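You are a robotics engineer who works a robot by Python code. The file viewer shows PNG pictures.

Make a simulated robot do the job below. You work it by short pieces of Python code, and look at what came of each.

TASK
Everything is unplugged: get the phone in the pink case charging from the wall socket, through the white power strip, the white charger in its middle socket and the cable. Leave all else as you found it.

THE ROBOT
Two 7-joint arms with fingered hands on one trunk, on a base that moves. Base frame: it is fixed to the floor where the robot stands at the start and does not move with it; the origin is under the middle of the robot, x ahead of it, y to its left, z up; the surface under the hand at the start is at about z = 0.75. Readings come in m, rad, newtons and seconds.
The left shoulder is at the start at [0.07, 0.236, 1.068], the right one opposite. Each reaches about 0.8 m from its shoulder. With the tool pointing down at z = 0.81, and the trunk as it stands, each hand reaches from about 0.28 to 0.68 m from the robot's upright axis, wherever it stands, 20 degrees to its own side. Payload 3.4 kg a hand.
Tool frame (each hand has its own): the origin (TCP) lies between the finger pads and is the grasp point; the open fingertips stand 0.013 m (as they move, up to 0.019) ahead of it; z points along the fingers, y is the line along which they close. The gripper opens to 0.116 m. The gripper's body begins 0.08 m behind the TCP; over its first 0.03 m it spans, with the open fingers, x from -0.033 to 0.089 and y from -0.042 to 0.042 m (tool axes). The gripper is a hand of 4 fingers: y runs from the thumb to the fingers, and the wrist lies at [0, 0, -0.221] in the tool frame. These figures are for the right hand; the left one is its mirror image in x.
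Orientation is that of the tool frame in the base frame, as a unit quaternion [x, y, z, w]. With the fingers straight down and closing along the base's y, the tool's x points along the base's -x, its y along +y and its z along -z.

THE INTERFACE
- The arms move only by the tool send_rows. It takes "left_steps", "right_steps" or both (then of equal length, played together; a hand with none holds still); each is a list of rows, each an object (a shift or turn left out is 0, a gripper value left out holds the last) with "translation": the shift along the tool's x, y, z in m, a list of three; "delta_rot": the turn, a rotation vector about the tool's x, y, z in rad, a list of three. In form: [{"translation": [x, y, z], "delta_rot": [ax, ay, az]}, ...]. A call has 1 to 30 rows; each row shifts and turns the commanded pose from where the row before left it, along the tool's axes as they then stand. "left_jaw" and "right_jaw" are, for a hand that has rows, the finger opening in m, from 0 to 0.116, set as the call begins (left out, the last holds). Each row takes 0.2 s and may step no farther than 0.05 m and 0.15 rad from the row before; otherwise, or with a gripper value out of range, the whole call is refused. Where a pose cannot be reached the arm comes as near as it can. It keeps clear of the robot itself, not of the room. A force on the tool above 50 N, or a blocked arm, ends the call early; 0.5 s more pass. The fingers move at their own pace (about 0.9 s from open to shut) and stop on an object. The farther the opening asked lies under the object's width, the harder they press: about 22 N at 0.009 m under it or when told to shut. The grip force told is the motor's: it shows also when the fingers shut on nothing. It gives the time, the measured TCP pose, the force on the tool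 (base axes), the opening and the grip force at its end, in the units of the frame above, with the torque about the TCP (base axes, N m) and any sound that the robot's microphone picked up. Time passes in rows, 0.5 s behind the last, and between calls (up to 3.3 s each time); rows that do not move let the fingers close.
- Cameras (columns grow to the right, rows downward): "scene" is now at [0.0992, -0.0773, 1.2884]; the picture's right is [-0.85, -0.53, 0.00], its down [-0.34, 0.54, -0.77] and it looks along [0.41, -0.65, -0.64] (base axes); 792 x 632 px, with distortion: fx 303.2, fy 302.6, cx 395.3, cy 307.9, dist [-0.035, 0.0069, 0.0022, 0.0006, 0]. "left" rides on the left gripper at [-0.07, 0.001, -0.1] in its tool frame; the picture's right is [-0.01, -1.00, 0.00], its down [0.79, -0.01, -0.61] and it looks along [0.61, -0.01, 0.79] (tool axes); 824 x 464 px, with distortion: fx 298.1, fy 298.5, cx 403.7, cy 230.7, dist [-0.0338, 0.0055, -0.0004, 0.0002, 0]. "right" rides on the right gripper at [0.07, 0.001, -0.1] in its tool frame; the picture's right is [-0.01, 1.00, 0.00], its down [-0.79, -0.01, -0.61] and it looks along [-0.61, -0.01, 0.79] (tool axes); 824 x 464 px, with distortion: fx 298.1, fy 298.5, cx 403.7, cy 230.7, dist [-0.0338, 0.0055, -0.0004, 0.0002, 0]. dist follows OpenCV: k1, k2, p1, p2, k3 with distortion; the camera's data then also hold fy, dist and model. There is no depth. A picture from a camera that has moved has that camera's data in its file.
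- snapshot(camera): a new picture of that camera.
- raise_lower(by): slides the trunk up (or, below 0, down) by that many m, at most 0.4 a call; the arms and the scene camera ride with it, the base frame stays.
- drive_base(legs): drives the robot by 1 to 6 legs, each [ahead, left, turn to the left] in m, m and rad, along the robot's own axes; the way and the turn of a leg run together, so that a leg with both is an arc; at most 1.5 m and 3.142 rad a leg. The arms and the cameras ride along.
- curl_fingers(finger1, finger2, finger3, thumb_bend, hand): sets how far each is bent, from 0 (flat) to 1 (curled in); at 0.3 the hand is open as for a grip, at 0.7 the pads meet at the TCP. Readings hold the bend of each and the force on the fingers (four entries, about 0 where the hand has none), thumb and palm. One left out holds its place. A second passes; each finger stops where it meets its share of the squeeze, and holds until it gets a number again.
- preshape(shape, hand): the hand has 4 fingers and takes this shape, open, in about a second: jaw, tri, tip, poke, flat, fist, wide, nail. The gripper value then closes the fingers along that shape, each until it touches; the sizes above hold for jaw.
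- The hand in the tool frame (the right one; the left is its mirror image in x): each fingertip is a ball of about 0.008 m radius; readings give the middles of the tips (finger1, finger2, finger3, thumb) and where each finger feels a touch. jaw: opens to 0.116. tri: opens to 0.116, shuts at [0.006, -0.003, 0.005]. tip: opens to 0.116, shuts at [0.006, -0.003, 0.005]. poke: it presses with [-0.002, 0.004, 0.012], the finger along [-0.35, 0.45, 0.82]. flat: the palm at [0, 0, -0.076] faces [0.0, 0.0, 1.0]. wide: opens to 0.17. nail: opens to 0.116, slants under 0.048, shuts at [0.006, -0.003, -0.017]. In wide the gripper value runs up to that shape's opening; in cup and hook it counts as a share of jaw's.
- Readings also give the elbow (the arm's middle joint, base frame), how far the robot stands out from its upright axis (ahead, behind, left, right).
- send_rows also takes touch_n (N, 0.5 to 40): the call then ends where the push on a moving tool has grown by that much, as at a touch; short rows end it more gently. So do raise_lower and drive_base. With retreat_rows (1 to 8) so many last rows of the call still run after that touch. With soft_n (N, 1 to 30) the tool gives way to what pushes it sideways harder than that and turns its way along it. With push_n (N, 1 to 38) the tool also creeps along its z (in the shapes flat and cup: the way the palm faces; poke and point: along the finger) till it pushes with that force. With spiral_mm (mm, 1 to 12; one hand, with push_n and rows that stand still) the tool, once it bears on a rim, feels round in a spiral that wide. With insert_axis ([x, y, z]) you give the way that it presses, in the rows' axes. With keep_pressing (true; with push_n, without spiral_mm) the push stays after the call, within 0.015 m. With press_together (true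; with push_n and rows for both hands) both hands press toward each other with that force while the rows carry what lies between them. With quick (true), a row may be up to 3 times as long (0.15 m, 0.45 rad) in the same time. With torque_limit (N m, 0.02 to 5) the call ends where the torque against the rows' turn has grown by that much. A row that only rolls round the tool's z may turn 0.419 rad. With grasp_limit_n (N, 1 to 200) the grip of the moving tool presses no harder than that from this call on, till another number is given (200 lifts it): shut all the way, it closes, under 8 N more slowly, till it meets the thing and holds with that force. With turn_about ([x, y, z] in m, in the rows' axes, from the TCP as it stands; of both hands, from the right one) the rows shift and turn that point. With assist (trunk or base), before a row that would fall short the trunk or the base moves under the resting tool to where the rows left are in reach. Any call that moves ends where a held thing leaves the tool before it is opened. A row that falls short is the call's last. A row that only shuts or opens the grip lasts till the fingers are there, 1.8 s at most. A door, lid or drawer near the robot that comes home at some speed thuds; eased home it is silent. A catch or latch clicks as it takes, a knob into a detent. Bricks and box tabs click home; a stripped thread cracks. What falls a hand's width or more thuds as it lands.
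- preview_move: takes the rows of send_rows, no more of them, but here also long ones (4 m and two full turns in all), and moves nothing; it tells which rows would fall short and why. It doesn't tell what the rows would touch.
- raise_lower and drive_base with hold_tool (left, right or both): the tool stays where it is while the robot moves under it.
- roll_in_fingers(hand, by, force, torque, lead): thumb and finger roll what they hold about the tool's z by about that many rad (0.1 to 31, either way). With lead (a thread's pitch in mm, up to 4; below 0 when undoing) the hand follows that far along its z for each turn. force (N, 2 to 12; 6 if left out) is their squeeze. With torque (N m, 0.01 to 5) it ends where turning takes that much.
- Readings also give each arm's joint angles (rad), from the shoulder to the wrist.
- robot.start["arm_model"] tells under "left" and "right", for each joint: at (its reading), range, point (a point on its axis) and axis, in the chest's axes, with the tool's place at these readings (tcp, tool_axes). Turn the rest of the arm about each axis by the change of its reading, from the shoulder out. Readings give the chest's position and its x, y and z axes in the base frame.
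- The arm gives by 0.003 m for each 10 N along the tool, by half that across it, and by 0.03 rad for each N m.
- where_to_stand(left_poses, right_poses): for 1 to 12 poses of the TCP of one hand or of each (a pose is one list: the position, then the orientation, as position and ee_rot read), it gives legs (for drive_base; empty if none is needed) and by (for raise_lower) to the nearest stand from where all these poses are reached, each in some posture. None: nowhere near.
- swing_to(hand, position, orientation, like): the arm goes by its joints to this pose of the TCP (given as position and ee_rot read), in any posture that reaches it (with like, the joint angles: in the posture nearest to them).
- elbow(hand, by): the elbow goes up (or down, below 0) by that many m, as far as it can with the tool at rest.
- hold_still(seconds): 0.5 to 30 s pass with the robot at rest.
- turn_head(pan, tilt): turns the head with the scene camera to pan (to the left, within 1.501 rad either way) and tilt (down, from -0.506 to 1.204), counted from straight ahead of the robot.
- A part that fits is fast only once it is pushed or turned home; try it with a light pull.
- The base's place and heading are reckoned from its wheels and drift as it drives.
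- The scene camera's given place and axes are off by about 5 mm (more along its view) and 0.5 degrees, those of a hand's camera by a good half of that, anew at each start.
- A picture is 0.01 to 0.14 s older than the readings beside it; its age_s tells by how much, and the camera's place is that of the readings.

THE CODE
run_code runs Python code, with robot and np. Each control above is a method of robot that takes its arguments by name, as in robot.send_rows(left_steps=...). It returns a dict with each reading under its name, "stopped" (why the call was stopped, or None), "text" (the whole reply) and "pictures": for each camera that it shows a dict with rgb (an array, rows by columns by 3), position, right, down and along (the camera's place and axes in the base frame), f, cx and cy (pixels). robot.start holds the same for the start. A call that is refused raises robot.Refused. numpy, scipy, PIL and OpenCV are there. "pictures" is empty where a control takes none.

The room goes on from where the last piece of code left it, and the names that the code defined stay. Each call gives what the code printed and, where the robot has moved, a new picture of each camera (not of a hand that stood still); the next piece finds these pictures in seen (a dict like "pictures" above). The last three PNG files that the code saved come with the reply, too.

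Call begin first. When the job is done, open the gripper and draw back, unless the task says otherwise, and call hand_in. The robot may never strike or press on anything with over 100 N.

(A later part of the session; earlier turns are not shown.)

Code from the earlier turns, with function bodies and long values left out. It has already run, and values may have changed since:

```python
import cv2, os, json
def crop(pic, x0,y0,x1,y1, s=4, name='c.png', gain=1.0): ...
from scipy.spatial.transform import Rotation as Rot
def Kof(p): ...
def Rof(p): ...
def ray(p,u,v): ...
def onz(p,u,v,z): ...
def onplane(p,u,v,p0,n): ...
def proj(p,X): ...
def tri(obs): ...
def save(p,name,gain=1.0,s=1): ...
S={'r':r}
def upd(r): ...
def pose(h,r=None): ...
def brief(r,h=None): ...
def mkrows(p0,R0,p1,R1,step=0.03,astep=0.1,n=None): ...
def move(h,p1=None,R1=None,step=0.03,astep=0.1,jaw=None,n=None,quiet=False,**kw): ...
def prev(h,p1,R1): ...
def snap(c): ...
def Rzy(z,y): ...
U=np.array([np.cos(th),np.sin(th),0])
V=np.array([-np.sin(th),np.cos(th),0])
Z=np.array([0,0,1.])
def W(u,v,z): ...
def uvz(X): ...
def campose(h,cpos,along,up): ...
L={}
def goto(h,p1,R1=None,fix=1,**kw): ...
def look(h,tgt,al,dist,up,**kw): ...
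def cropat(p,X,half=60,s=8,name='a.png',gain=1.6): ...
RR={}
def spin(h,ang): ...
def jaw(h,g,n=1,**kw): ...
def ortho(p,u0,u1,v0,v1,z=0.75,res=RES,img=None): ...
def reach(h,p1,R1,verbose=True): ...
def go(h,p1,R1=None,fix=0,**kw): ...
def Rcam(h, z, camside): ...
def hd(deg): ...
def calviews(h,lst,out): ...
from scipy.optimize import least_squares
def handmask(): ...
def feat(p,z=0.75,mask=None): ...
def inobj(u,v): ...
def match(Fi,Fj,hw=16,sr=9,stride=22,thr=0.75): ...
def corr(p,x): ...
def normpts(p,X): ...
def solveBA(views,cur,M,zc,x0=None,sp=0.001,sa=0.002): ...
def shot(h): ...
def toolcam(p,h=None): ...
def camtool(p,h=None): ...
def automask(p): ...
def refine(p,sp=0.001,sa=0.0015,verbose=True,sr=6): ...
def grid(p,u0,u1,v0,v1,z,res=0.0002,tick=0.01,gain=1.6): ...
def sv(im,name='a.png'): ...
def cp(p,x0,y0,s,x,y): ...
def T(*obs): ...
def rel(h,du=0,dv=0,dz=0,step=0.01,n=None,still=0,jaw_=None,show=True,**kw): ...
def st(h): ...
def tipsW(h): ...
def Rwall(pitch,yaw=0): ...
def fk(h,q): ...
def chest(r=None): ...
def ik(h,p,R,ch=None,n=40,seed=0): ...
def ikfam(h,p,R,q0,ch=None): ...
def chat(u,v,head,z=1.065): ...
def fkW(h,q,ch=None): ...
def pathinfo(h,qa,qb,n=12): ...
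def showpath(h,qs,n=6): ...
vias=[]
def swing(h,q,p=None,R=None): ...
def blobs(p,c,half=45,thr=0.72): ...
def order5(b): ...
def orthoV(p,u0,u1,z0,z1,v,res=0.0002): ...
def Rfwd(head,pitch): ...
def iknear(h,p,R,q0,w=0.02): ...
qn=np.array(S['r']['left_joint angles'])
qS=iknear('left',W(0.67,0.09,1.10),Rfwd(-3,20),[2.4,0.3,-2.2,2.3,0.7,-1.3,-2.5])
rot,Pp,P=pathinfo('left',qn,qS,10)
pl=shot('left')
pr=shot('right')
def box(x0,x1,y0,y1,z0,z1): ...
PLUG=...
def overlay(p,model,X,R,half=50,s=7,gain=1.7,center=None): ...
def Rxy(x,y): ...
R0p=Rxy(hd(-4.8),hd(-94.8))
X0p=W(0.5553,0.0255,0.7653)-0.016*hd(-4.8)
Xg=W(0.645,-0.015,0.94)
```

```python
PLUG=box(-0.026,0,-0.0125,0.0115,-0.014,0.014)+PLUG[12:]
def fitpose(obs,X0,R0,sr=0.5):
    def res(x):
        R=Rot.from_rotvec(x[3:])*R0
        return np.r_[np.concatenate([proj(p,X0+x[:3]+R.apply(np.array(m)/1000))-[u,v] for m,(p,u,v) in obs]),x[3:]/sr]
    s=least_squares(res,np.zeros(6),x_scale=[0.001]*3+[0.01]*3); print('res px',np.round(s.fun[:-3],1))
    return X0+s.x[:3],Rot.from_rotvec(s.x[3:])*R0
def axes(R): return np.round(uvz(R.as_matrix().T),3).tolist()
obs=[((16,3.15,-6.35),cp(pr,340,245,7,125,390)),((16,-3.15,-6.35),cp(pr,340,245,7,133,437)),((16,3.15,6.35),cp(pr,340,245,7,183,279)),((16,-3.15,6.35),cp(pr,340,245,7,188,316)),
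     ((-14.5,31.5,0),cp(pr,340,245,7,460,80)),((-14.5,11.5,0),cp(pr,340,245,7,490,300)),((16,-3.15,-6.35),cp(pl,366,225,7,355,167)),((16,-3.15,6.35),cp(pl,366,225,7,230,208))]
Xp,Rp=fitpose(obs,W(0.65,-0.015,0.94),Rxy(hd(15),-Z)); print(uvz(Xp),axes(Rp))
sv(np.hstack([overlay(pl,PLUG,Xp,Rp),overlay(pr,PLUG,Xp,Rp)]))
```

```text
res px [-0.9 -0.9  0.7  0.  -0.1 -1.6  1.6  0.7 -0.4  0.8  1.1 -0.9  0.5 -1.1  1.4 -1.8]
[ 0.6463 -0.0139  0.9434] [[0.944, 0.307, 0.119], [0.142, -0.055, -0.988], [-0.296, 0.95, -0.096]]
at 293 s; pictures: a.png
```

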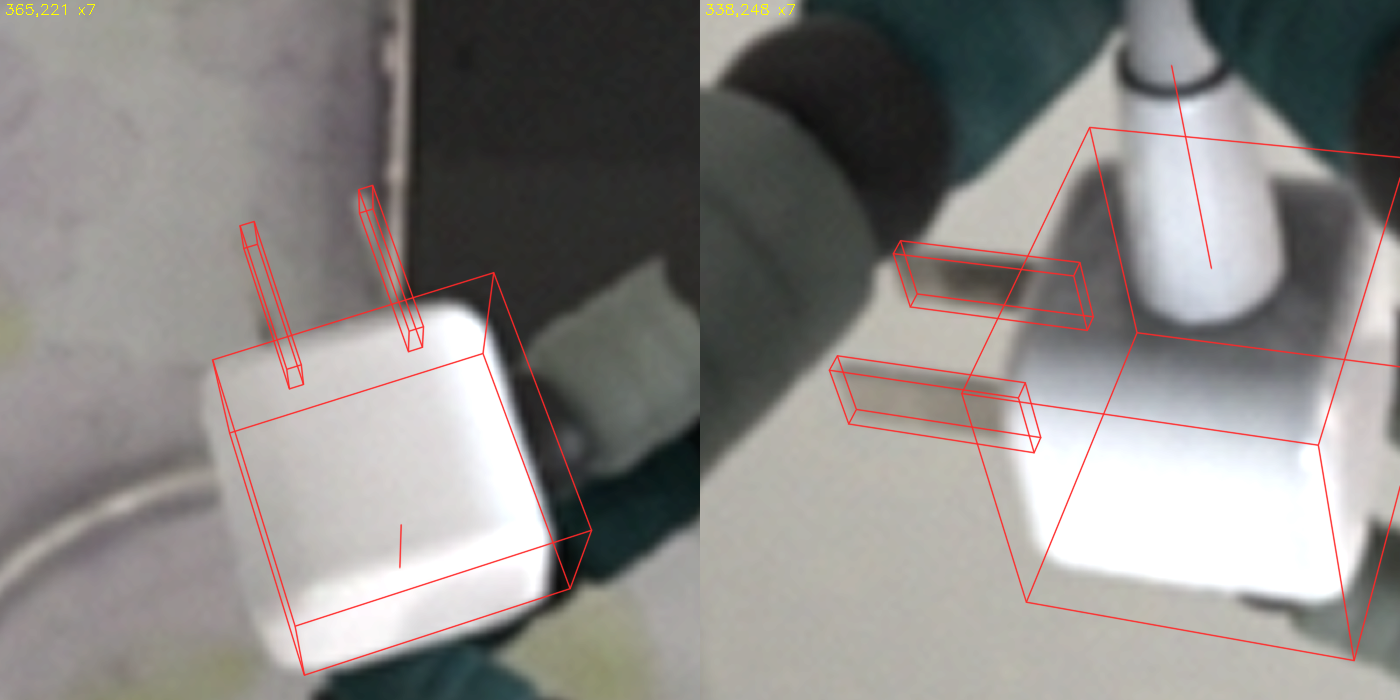

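```python
def grasp_pose(Xp,Rp,pitch=10,pp=-0.017,dyaw=0):
    Rp=Rot.from_rotvec(Z*np.radians(dyaw))*Rp if dyaw else Rp
    P,C,Sx=Rp.as_matrix().T; a=np.radians(pitch)
    R=Rcam('left',P*np.cos(a)+C*np.sin(a),-C)
    return R
pin=Xp+Rp.apply([-0.017,-0.0005,0])
for dy in [0,-8]:
    Rl=grasp_pose(Xp,Rp,dyaw=dy); tp=pin-Rl.apply([0.019,0,0.0045]); print(uvz(tp),reach('left',tp,Rl)); iknear('left',tp,Rl,S['r']['left_joint angles'])
```

```text
[ 0.6263 -0.0184  0.961 ] True
ik [ 2.12 -0.3  -2.2   1.83  0.88 -1.83 -2.16] err 0.0 margin 0.11
[ 0.6265 -0.0179  0.961 ] True
ik [ 2.15 -0.22 -2.22  1.96  0.74 -1.77 -2.15] err 0.0 margin 0.19
at 296 s; pictures: scene
```

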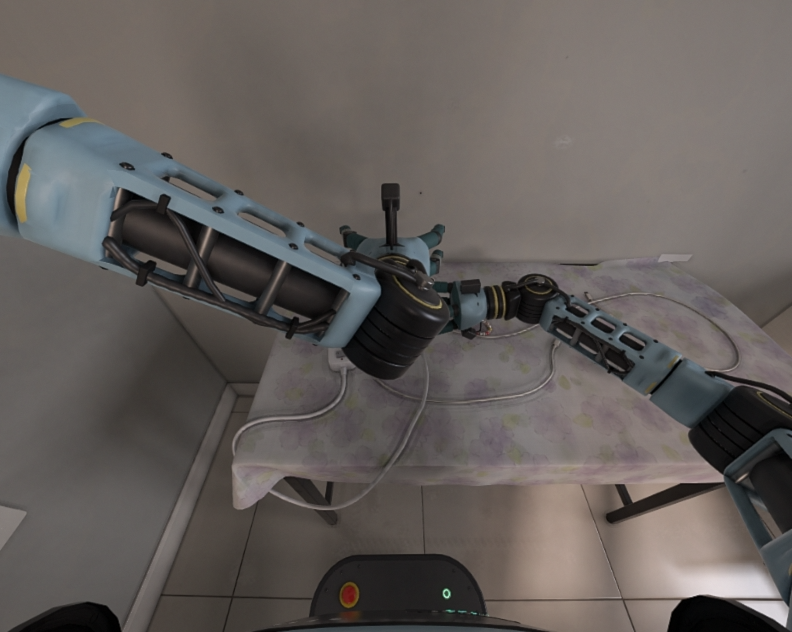

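```python
Rl=grasp_pose(Xp,Rp); tp=pin-Rl.apply([0.019,0,0.0045])
r=jaw('left',0.05)
go('left',tp+0.03*Z,Rl,step=0.012,astep=0.06); print(S['r']['left_joint angles'],S['r']['left_fingertips'])
pl=shot('left'); pr=shot('right')
sv(np.hstack([overlay(pl,PLUG,Xp,Rp),overlay(pr,PLUG,Xp,Rp)]))
```

```text
left at [ 0.6269 -0.0184  0.9919] err mm [ 0.6 -0.   0.9] ang [-0.006 -0.002  0.   ] F [0.3, 0.0, 0.6] stop None
[2.206, -0.255, -2.147, 1.868, 0.915, -1.826, -2.204] [[-0.019, 0.0337, 0.0054], [0.0197, 0.0329, 0.0052], [0.0189, -0.0321, 0.0054], [-0.0193, -0.0326, 0.0047]]
at 302 s; pictures: scene, left, a.png
```

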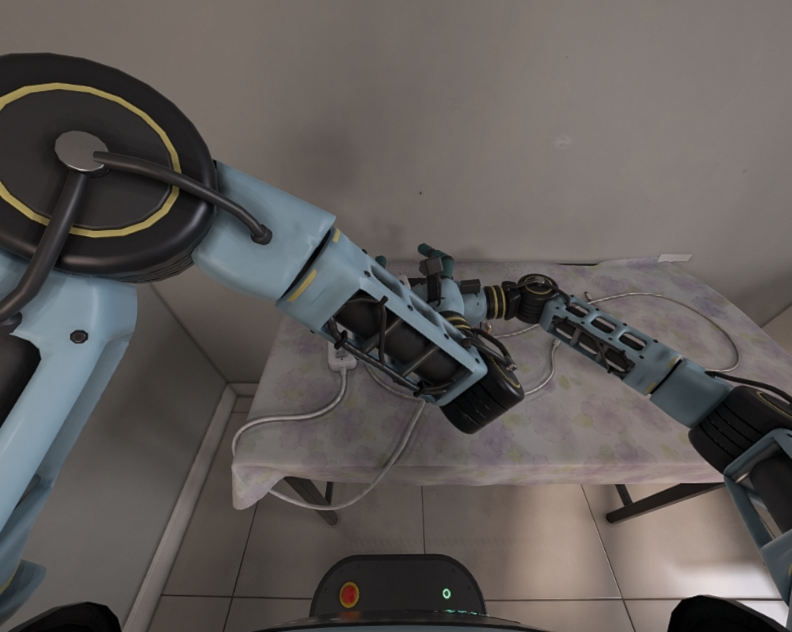

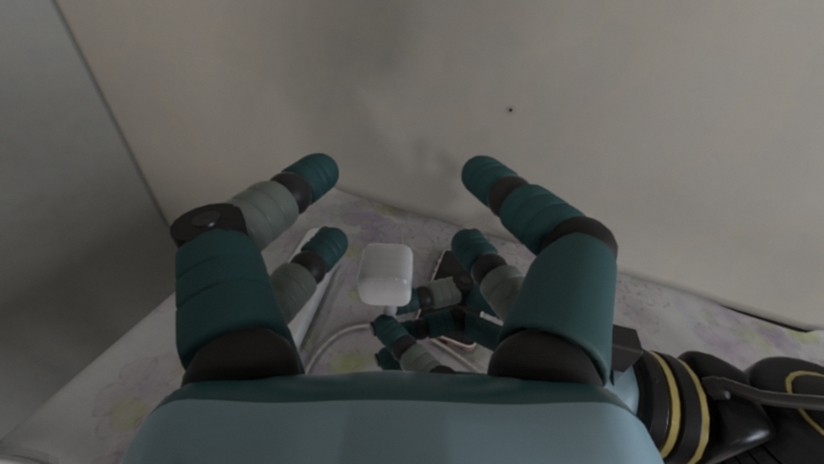

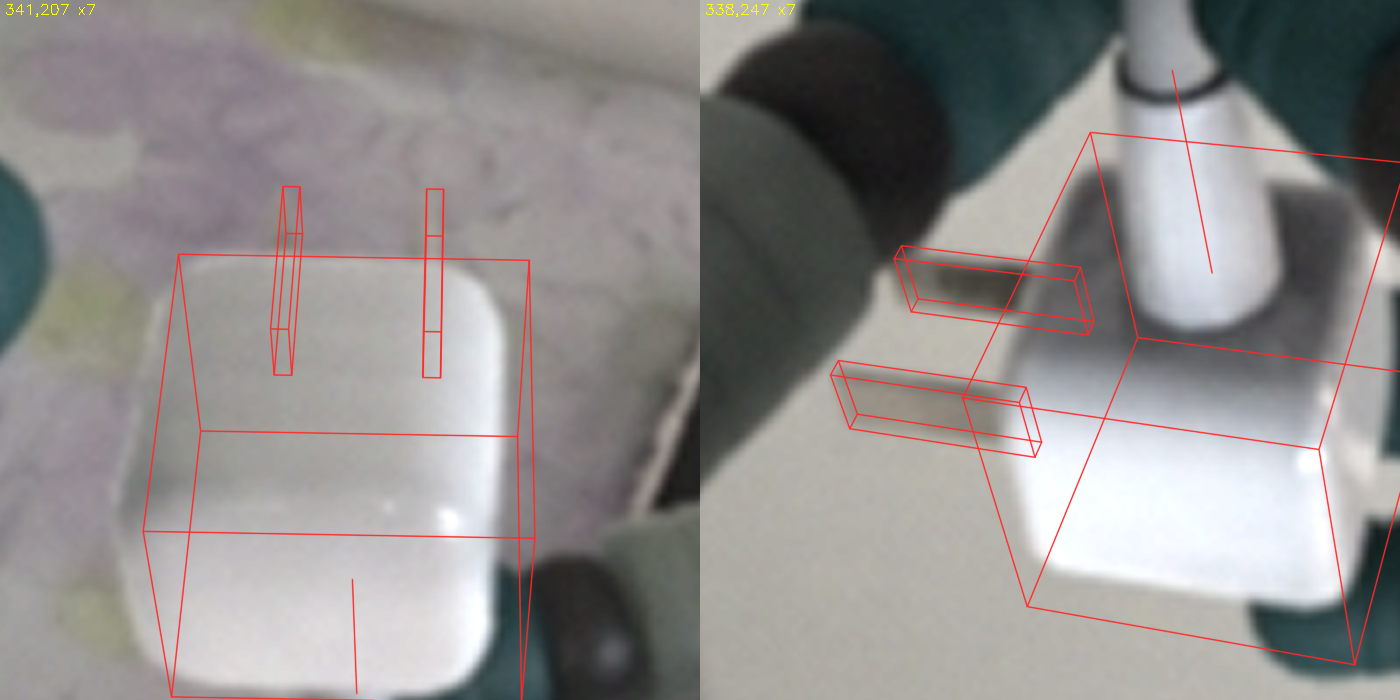

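```python
d=uvz(-0.03*Z+0.0025*Rp.apply([0,0,1])-0.001*U)
rel('left',*d,step=0.005,touch_n=3)
st('right')
pl=shot('left'); pr=shot('right')
Xp2=Xp+0.002*Rp.apply([0,0,1])
tm=lambda h: [(np.array(t)-[0.004,0,0],np.array(t)+[0.004,0,0]) for t in S['r'][h+'_fingertips']]
sv(np.hstack([overlay(pl,PLUG,Xp2,Rp,half=70,s=5),overlay(pr,PLUG,Xp2,Rp,half=70,s=5)]))
pt,Rt=camtool(pl); print(np.round(1000*Rp.inv().apply(pt+Rt.apply(pl['tips'])-Xp2),1))
```

```text
left uvz=[624.3 -16.3 960.5] F=[ 0.4  0.3 -0.5] T=[-0.03  0.   -0.01] gap=0.0496 gf=0.0 ff=[0.0, 0.1, 0.0, 0.0, 0.0, 0.0] stop=None
right uvz=[637.3 -26.9 885.3] F=[ 0.1 -0.6 -0.4] T=[-0.07 -0.01 -0.02] gap=0.0 gf=22.1 ff=[0.0, 0.4, 0.0, 0.0, 0.1, 0.0] stop=None
     right_touch : [None, [-0.025, 0.0059, 0.006], None, None]
[[-12.2 -38.1  32.3]
 [-19.1  -0.   31.6]
 [-18.4  -0.6 -33.4]
 [-12.5 -38.3 -34. ]]
at 309 s; pictures: scene, left, a.png
```

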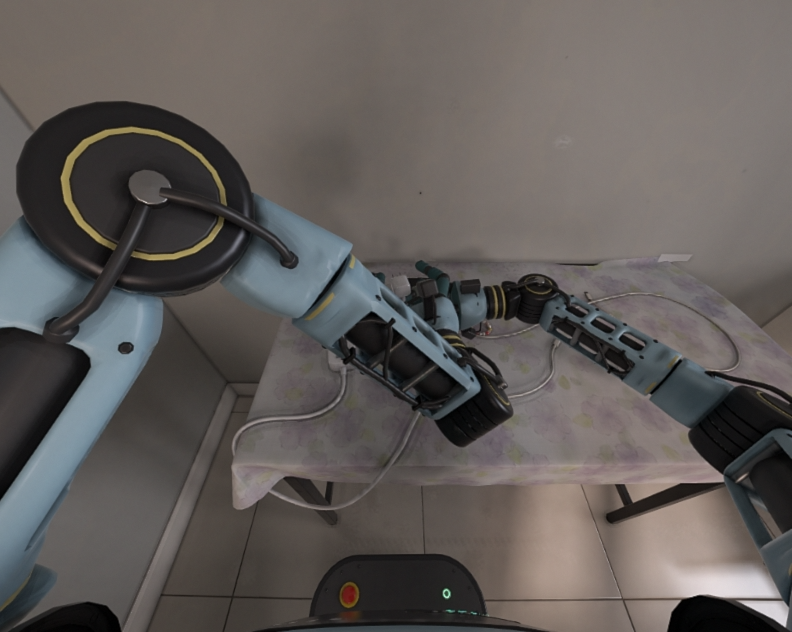

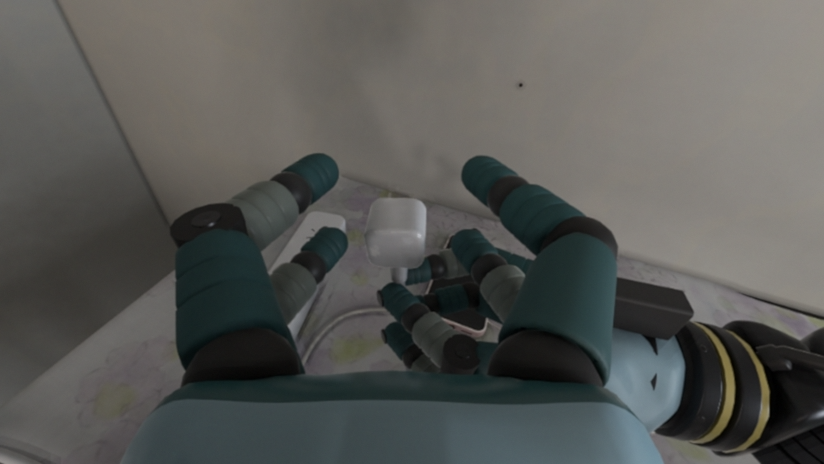

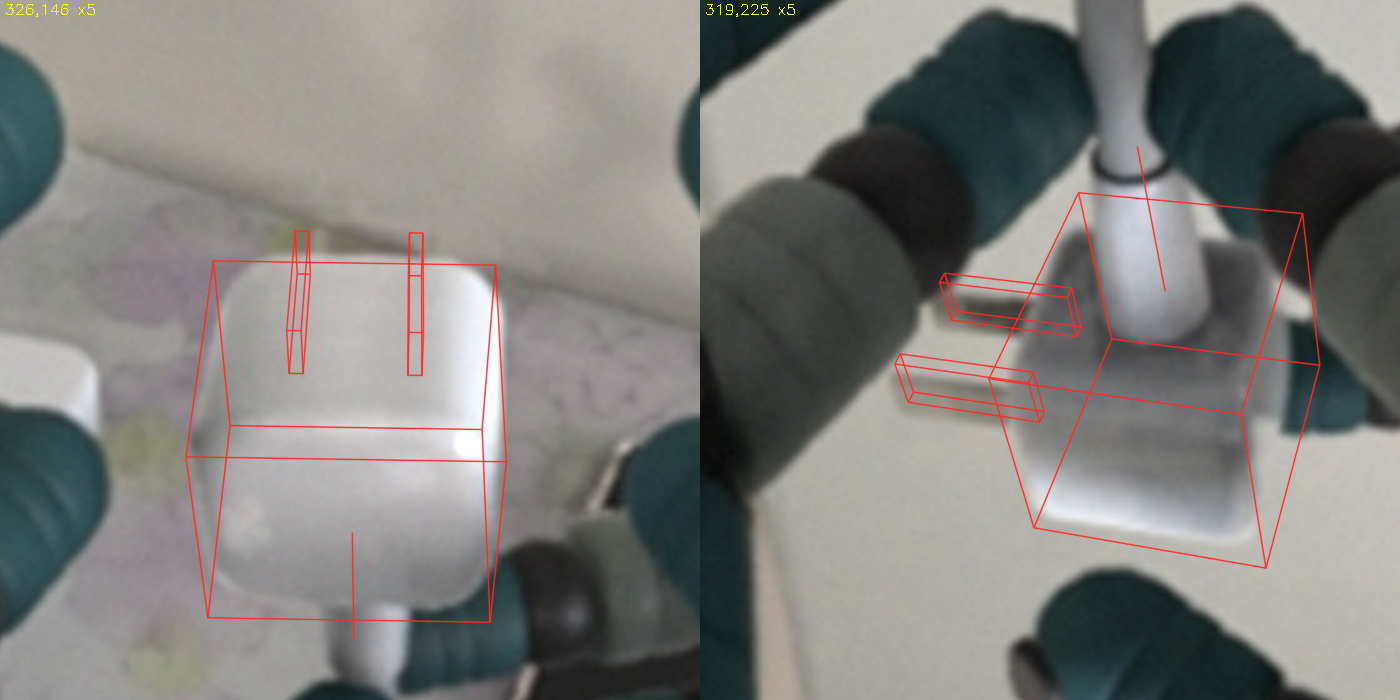

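```python
rel('left',*uvz(0.002*Rp.apply([1,0,0])),still=1)
r=upd(robot.send_rows(left_steps=[{}]*8,left_jaw=0.0,grasp_limit_n=7)); st('left'); print(r['left_fingertips'])
r=upd(robot.send_rows(left_steps=[{}]*5,left_jaw=0.0,grasp_limit_n=200)); st('left'); print(r['left_fingertips']); st('right')
pl=shot('left'); pr=shot('right')
sv(np.hstack([overlay(pl,PLUG,Xp2,Rp,half=70,s=5),overlay(pr,PLUG,Xp2,Rp,half=70,s=5)]))
```

```text
left uvz=[625.5 -17.6 960.3] F=[-0.7  0.5  0.5] T=[ 0.02 -0.01  0.  ] gap=0.0496 gf=0.1 ff=[0.0, 0.0, 0.0, 0.0, 0.0, 0.0] stop=None
left uvz=[625.7 -17.5 960.4] F=[ 0.1  0.1 -0.1] T=[ 0.01 -0.03 -0.01] gap=0.0079 gf=6.8 ff=[0.0, 5.9, 6.0, 0.1, 0.0, 0.0] stop=None
     left_touch : [None, [0.0192, 0.0151, 0.0031], [0.0186, -0.0137, 0.0058], None]
[[-0.0192, 0.0055, 0.0043], [0.0183, 0.0209, 0.0052], [0.0185, -0.0186, 0.0051], [-0.019, -0.005, 0.0034]]
left uvz=[625.7 -17.5 960.4] F=[ 0.2  0.1 -0.2] T=[ 0.01 -0.02 -0.01] gap=0.0074 gf=21.3 ff=[0.0, 19.4, 19.4, 0.1, 0.1, 0.1] stop=None
     left_touch : [None, [0.0187, 0.0154, 0.0043], [0.0189, -0.0126, 0.0035], None]
[[-0.0192, 0.0055, 0.0043], [0.0198, 0.0195, 0.0037], [0.0192, -0.0186, 0.0045], [-0.0182, -0.0037, 0.0035]]
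right uvz=[637.3 -26.9 885.3] F=[-0.4  0.3 -0.4] T=[-0.    0.01  0.01] gap=0.0 gf=22.0 ff=[0.0, 0.6, 0.1, 0.0, 0.1, 0.1] stop=None
     right_touch : [None, [-0.0251, 0.0063, 0.0059], None, None]
at 322 s; pictures: scene, left, a.png
```

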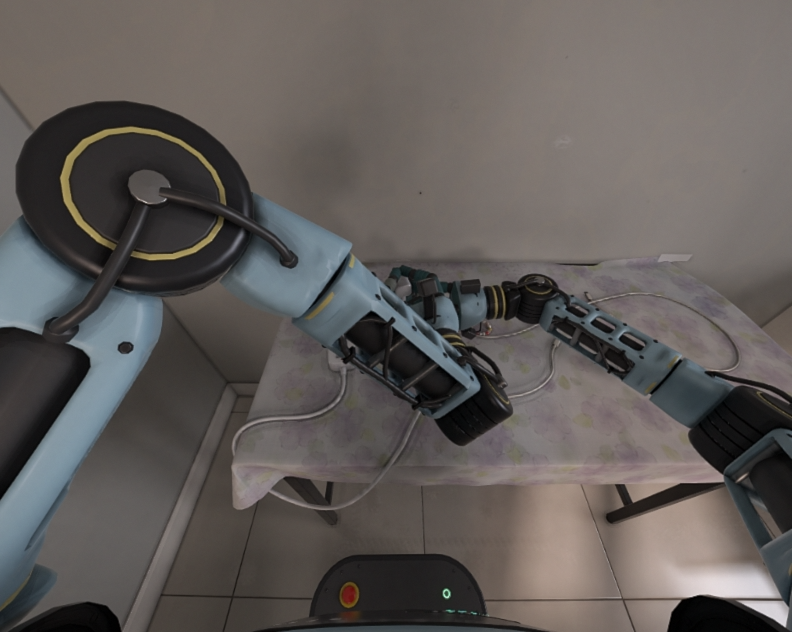

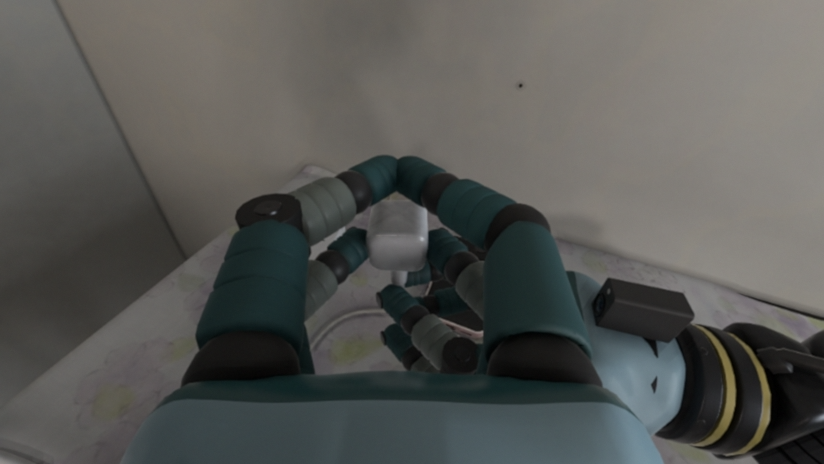

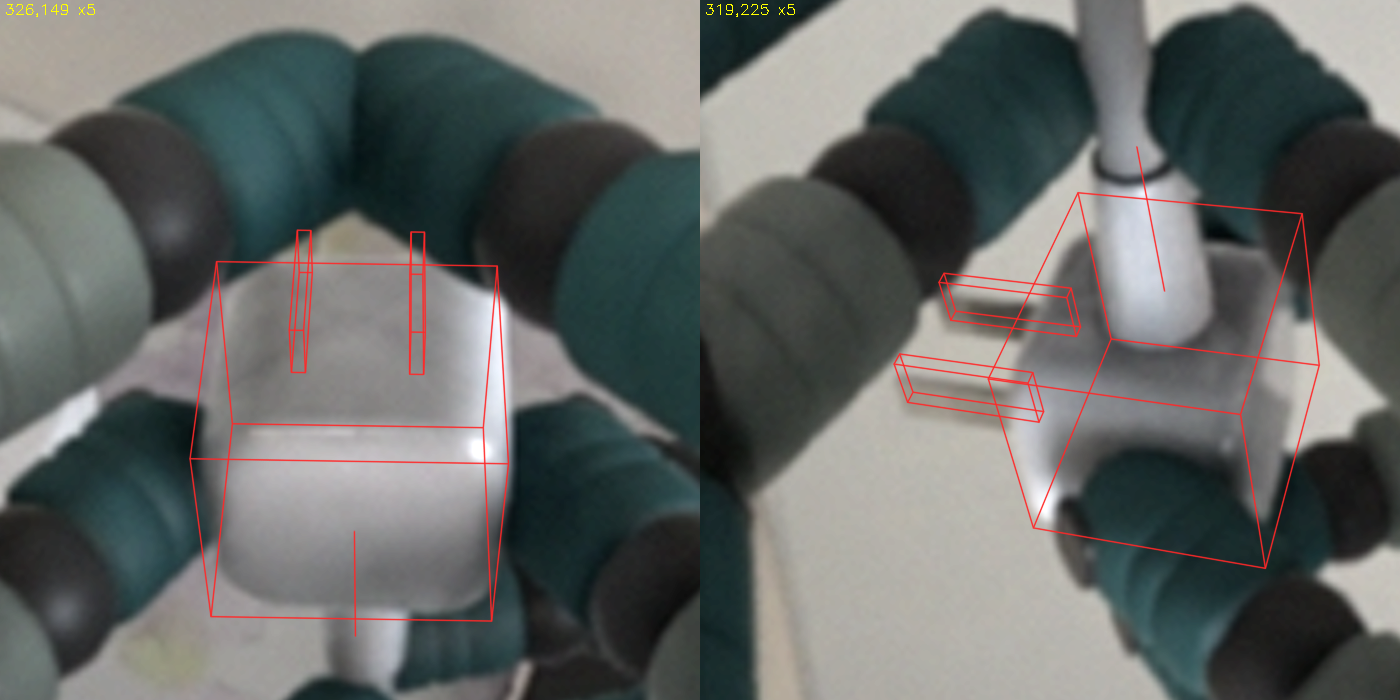

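```python
print(S['r']['left_bend'])
r=upd(robot.curl_fingers(finger1=0.5,thumb_bend=0.5,hand='left')); st('left'); print(r['left_fingertips'],r['left_bend'])
r=upd(robot.hold_still(seconds=1)); st('left')
```

```text
[0.71, 0.62, 0.63, 0.73]
left uvz=[625.7 -17.5 960.4] F=[ 0.2  0.1 -0. ] T=[ 0.01 -0.01 -0.03] gap=0.0451 gf=19.3 ff=[0.1, 19.4, 19.4, 0.1, 0.1, 0.0] stop=None
     left_touch : [None, [0.0196, 0.0154, 0.0041], [0.019, -0.0135, 0.0038], None]
[[-0.0194, 0.0241, 0.0054], [0.0198, 0.0195, 0.0037], [0.0192, -0.0186, 0.0045], [-0.0192, -0.037, 0.0041]] [0.59, 0.62, 0.63, 0.5]
left uvz=[625.7 -17.5 960.4] F=[0.  0.4 0.2] T=[-0.01 -0.02  0.02] gap=0.0462 gf=19.4 ff=[0.1, 19.4, 19.4, 0.0, 0.0, 0.0] stop=None
     left_touch : [None, [0.0183, 0.0155, 0.0042], [0.0187, -0.0131, 0.0041], None]
at 326 s; pictures: scene, left
```

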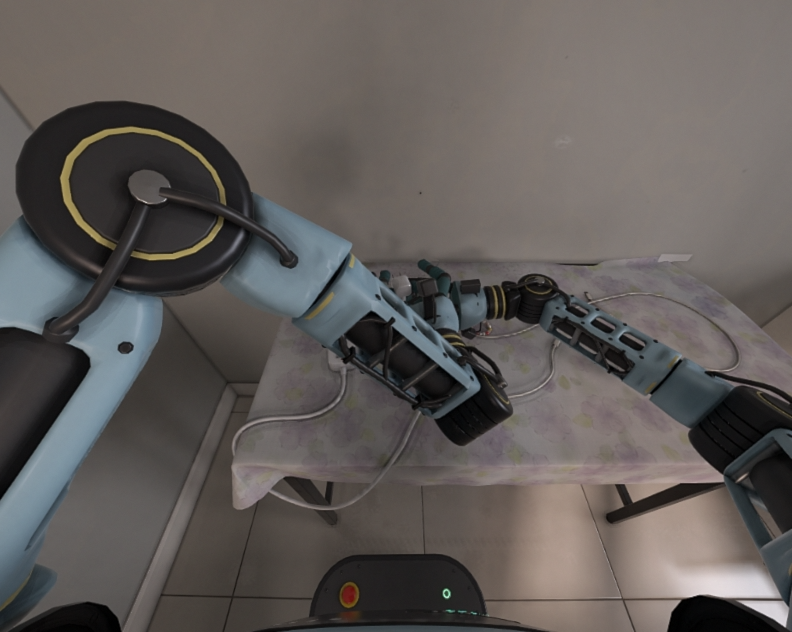

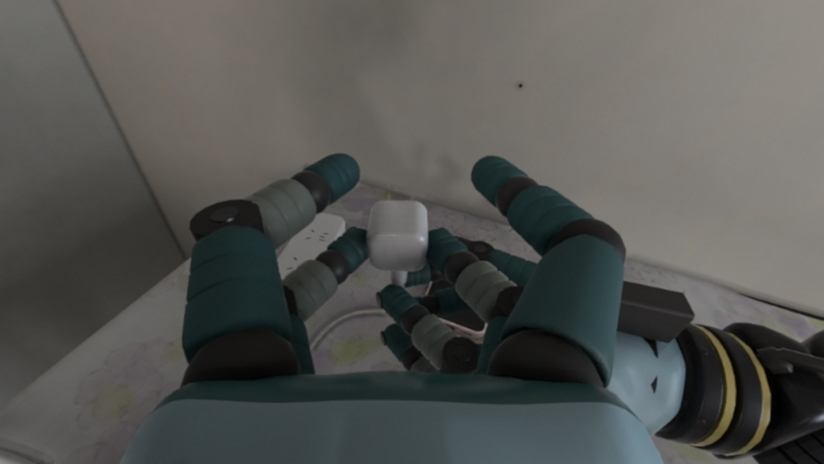

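```python
a=shot('left')
r=jaw('right',0.035,n=3)
rel('right',0,-0.06,0,step=0.01,still=2); st('left')
r=jaw('right',0.116,n=2)
pl=shot('left'); pr=shot('right')
sv(np.clip(cv2.resize(np.hstack([a['rgb'][170:310,330:470],pl['rgb'][170:310,330:470]]),None,fx=5,fy=5,interpolation=cv2.INTER_CUBIC)*1.7,0,255).astype(np.uint8))
```

```text
right uvz=[634.8 -84.8 885.4] F=[ 0.2 -0.5  0. ] T=[ 0.01  0.01 -0.01] gap=0.0366 gf=0.1 ff=[0.0, 0.0, 0.0, 0.0, 0.1, 0.0] stop=None
left uvz=[625.5 -17.4 960.3] F=[-0.6 -0.3 -0.2] T=[-0.02 -0.01  0.  ] gap=0.0462 gf=20.0 ff=[0.0, 20.0, 19.9, 0.0, 0.0, 0.0] stop=None
     left_touch : [None, [0.0193, 0.0151, 0.0042], [0.0192, -0.0125, 0.0032], None]
at 331 s; pictures: scene, right, a.png
```

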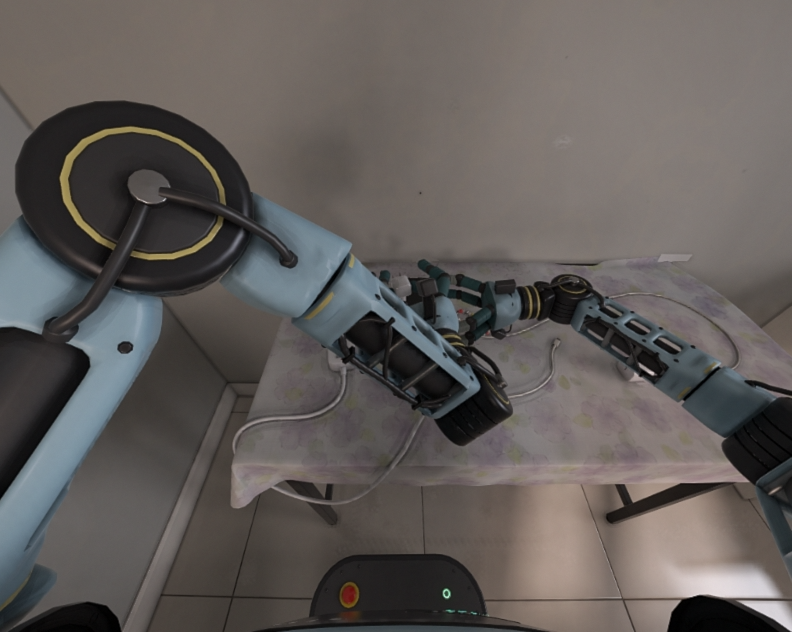

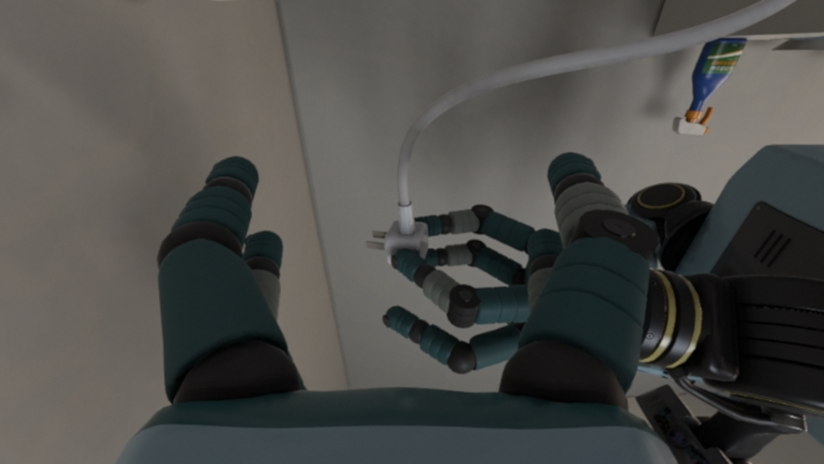

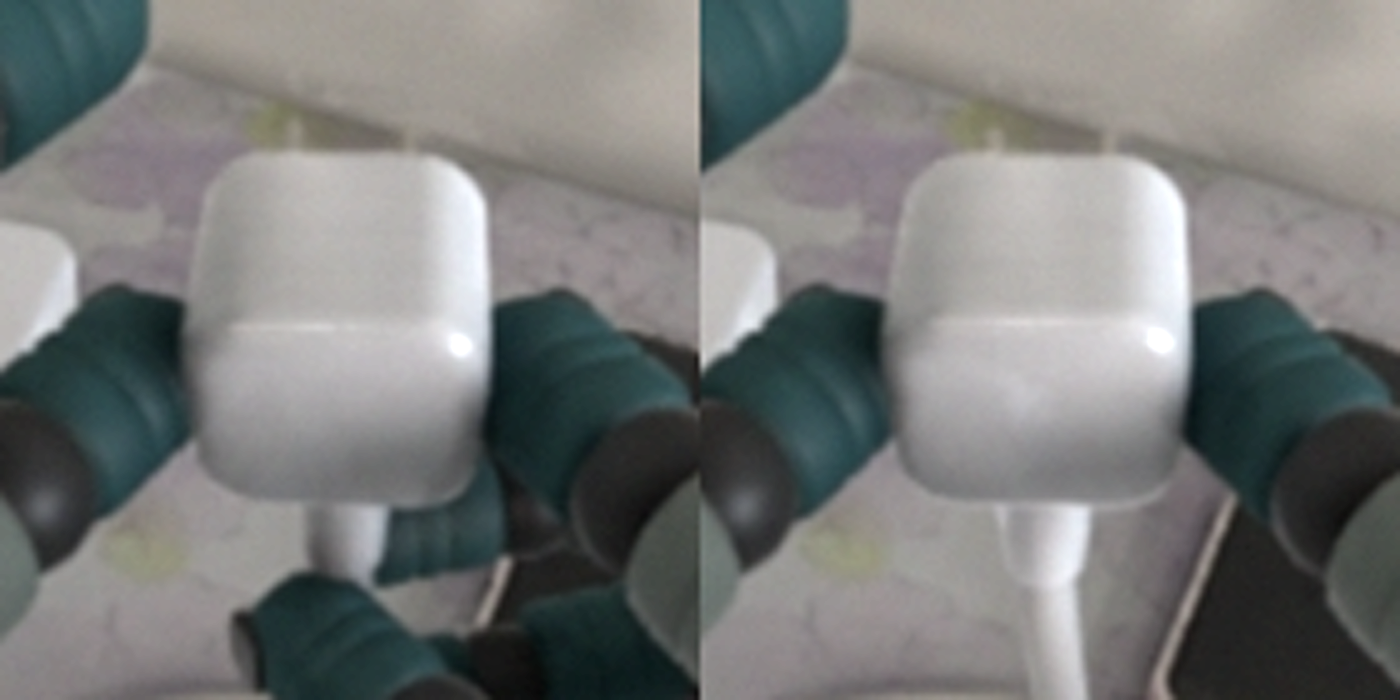

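```python
go('right',W(0.66,-0.05,0.875),step=0.01)
upd(robot.hold_still(seconds=2))
pl=shot('left'); pr=shot('right')
sv(np.hstack([overlay(pl,[],Xp2,Rp,half=44,s=8,center=Xp2+Rp.apply([-0.013,0.003,0])),overlay(pr,[],Xp2,Rp,half=44,s=8,center=Xp2+Rp.apply([-0.005,0.01,0]))]))
```

```text
right at [ 0.6613 -0.0488  0.8728] err mm [ 1.3  1.2 -2.2] ang [-0.002 -0.002  0.   ] F [-0.3, 0.3, -0.6] stop None
at 335 s; pictures: scene, right, a.png
```

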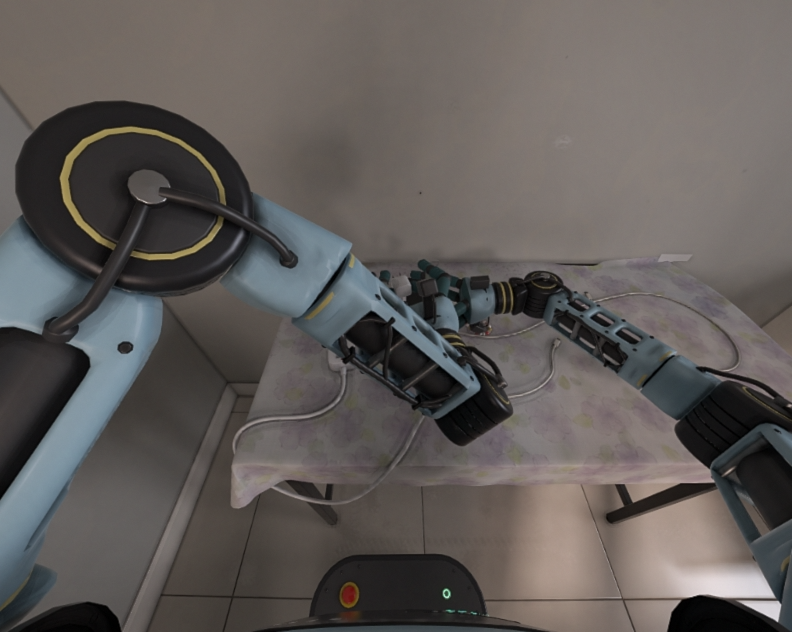

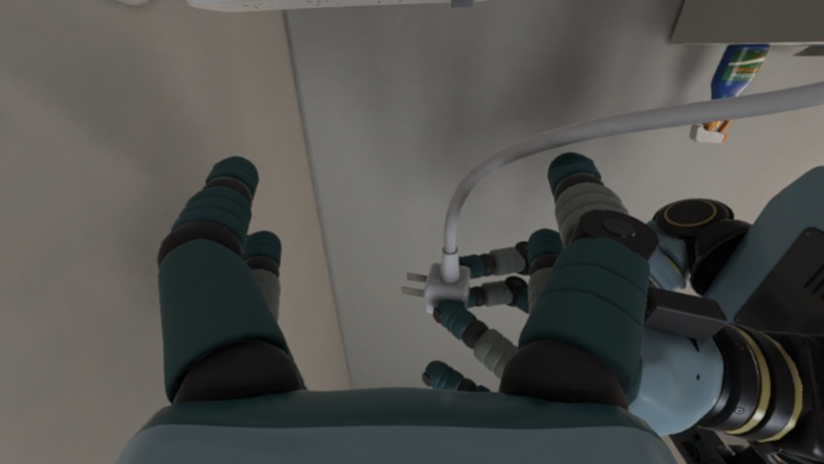

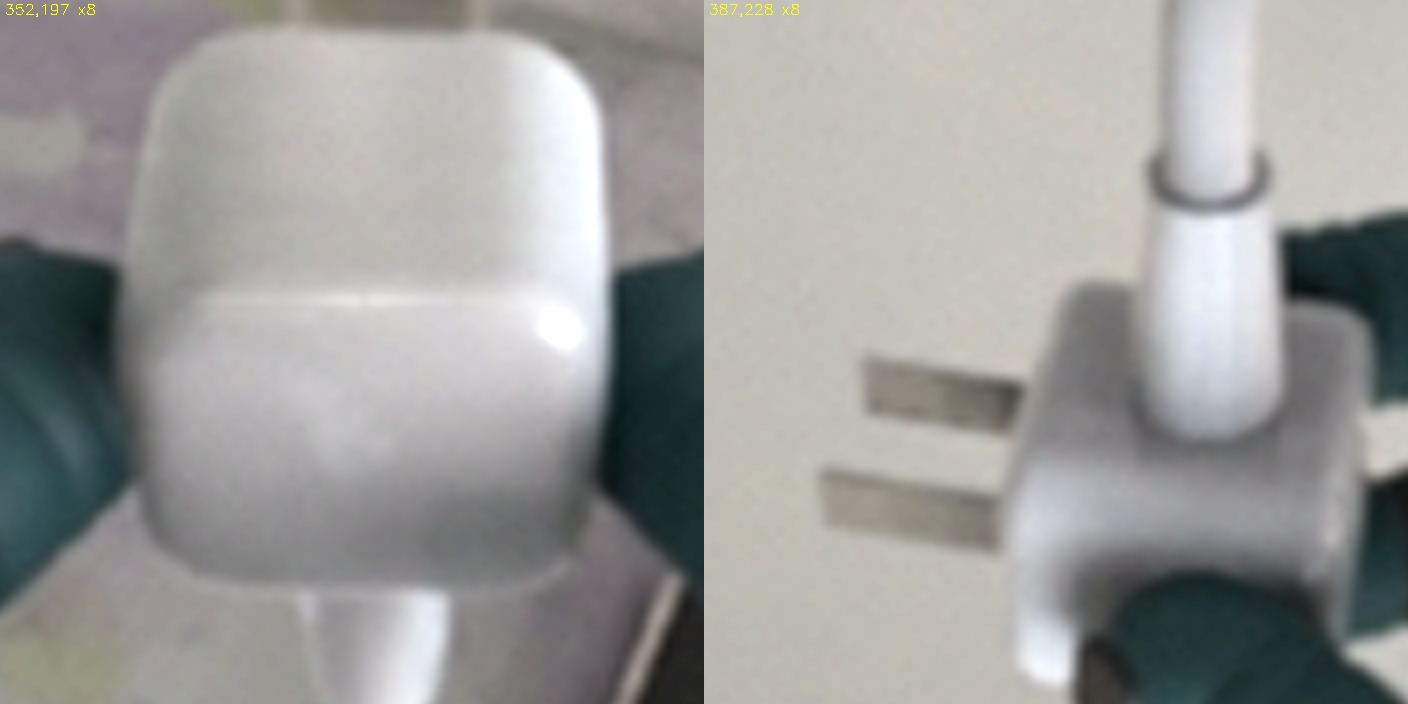

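```python
sv(overlay(pl,[],Xp2,Rp,half=56,s=9,center=Xp2+Rp.apply([-0.008,0.003,0])),'b.png')
c=lambda x,y: cp(pr,387,228,8,x,y)
obs=[((16,3.15,-5.6),c(117,468)),((16,-3.15,-7.1),c(122,527)),((0.3,3.15,-5.6),c(296,495)),((0.5,-3.15,-7.1),c(296,552)),((16,3.15,7.1),c(158,356)),((16,-3.15,5.6),c(162,412)),((-14.2,31.5,0),c(505,175)),
     ((16,-3.15,6.35),(pl,388.6,195.6)),((16,-3.15,-6.35),(pl,411.3,195.4)),((-14.2,31.5,0),(pl,398.6,282.0))]
Xq,Rq=fitpose(obs,Xp2,Rp)
pt,Rt=camtool(pl); PX=Rt.inv().apply(Xq-pt); PR=Rt.inv()*Rq
print(PX*1000,np.round(PR.as_matrix().T,3), 'tip',1000*(PX+PR.apply([0.016,0,0])),'pinch in plug',1000*PR.inv().apply(np.array([0.019,0.001,0.004])-PX))
sv(np.hstack([overlay(pl,PLUG,Xq,Rq,half=56,s=6,center=Xq+Rq.apply([-0.008,0.003,0])),overlay(pr,PLUG,Xq,Rq,half=42,s=8,center=Xq+Rq.apply([-0.005,0.01,0]))]))
PLREF=pl
```

```text
res px [-0.3 -1.2 -0.7 -0.   1.3 -0.8  1.   0.8  0.3 -0.8 -0.   0.5 -0.1  1.   0.3  0.8  0.4  1.5 -0.1 -3.4]
[17.6839 -0.3913 22.1732] [[-0.115 -0.007  0.993]
 [ 0.993  0.005  0.115]
 [-0.005  1.     0.006]] tip [15.8519 -0.4976 38.0676] pinch in plug [-18.2132  -0.7675   1.274 ]
at 335 s; pictures: b.png, a.png
```

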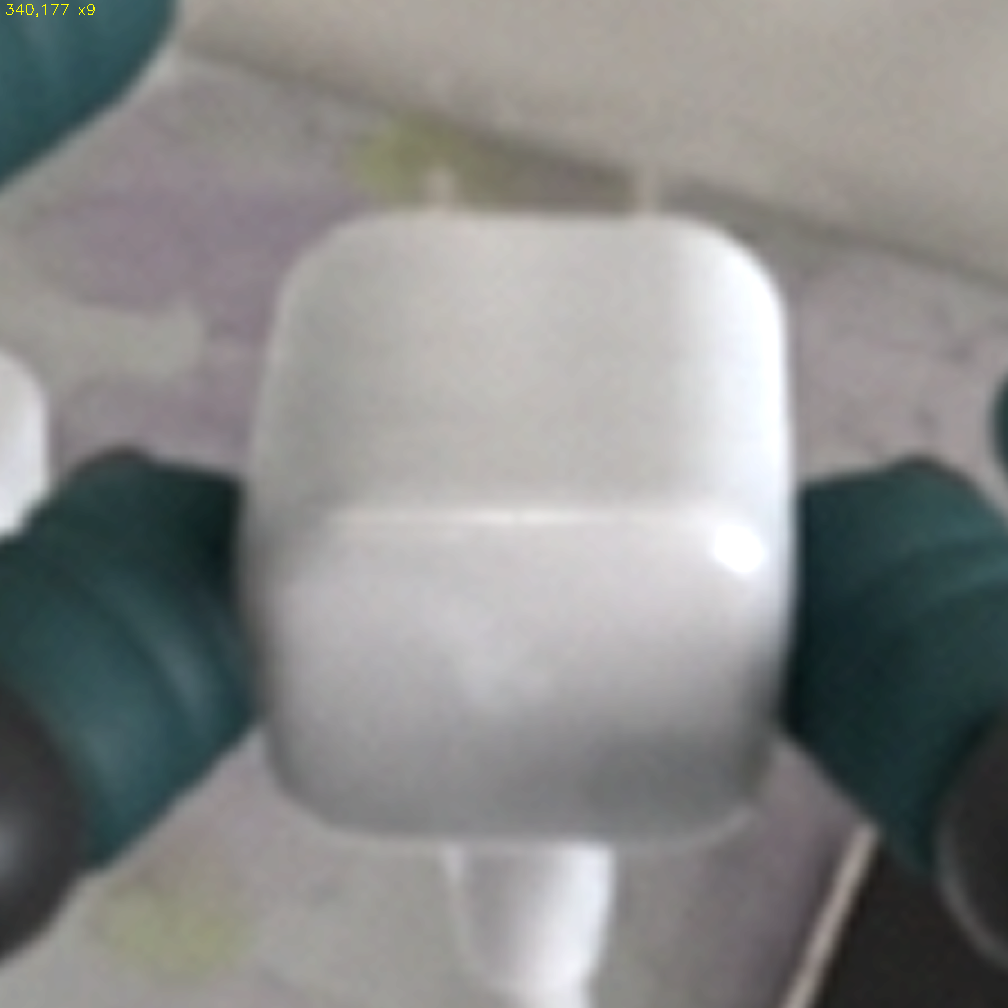

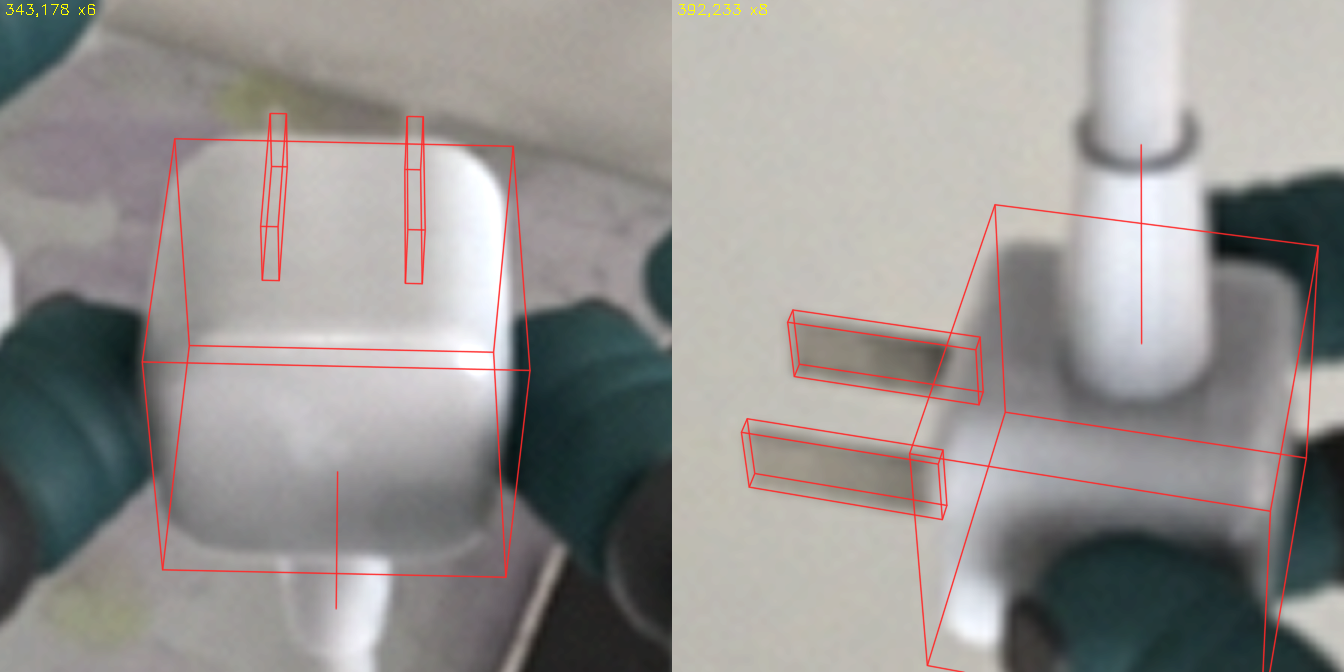

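```python
go('right',W(0.62,-0.2,0.92),step=0.02)
go('right',W(0.55,-0.40,0.93),Rcam('right',-Z,-V))
qn=np.array(S['r']['left_joint angles'])
q1=iknear('left',W(0.66,0.22,0.95),Rfwd(15,10),qn*0.6+vias[2]*0.4)
q2=iknear('left',W(0.57,0.47,0.83),Rfwd(52,12),qn*0.3+vias[2]*0.7)
q3=iknear('left',W(0.345,0.61,0.655),Rwall(12),vias[2])
showpath('left',[qn,q1,q2,q3],4)
```

```text
right at [ 0.62   -0.1997  0.919 ] err mm [ 0.   0.3 -1. ] ang [ 0.001 -0.001  0.001] F [-0.1, -0.7, 0.9] stop None
right at [ 0.549  -0.4007  0.9311] err mm [-1.  -0.7  1.1] ang [-0.002 -0.007  0.006] F [-0.3, -0.2, 0.9] stop None
ik [ 1.91  0.88 -2.22  2.36  0.09 -1.61 -2.71] err 0.0 margin 0.15
ik [ 0.95  1.39 -1.63  2.21 -0.21 -1.72 -2.64] err 0.0 margin 0.28
ik [ 0.22  1.28 -1.38  1.7   0.03 -1.8  -1.97] err 0.0 margin 0.21
[ 0.62 -0.01  0.96] z [ 0.95  0.29 -0.05] cam [0.02 0.11 0.99] elb [0.42 0.14 1.19] wr [ 0.41 -0.08  0.97]
[0.66 0.06 0.96] z [ 0.95  0.27 -0.13] cam [0.11 0.09 0.99] elb [0.45 0.24 1.18] wr [0.45 0.   0.99]
[0.68 0.14 0.96] z [ 0.95  0.25 -0.18] cam [0.16 0.07 0.98] elb [0.43 0.35 1.15] wr [0.47 0.09 0.99]
[0.66 0.22 0.95] z [ 0.95  0.25 -0.17] cam [0.17 0.04 0.98] elb [0.38 0.43 1.11] wr [0.45 0.16 0.99]
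rot 0.17676708807099417
[0.66 0.22 0.95] z [ 0.95  0.25 -0.17] cam [0.17 0.04 0.98] elb [0.38 0.43 1.11] wr [0.45 0.16 0.99]
[0.65 0.28 0.9 ] z [ 0.88  0.41 -0.24] cam [0.17 0.19 0.97] elb [0.36 0.46 1.06] wr [0.46 0.19 0.95]
[0.62 0.37 0.85] z [ 0.76  0.6  -0.26] cam [0.15 0.24 0.96] elb [0.31 0.48 1.02] wr [0.45 0.24 0.91]
[0.57 0.47 0.83] z [ 0.6   0.77 -0.21] cam [0.13 0.16 0.98] elb [0.26 0.5  1.02] wr [0.44 0.3  0.88]
rot 0.7047820679903553
[0.57 0.47 0.83] z [ 0.6   0.77 -0.21] cam [0.13 0.16 0.98] elb [0.26 0.5  1.02] wr [0.44 0.3  0.88]
[0.52 0.52 0.75] z [ 0.41  0.87 -0.27] cam [0.11 0.25 0.96] elb [0.25 0.5  1.  ] wr [0.42 0.33 0.81]
[0.44 0.57 0.69] z [ 0.21  0.94 -0.28] cam [0.06 0.27 0.96] elb [0.24 0.49 0.98] wr [0.39 0.36 0.75]
[0.34 0.61 0.66] z [ 0.    0.98 -0.21] cam [0.   0.21 0.98] elb [0.23 0.49 0.96] wr [0.35 0.39 0.7 ]
rot 0.6849079709212977
at 341 s; pictures: scene, right
```

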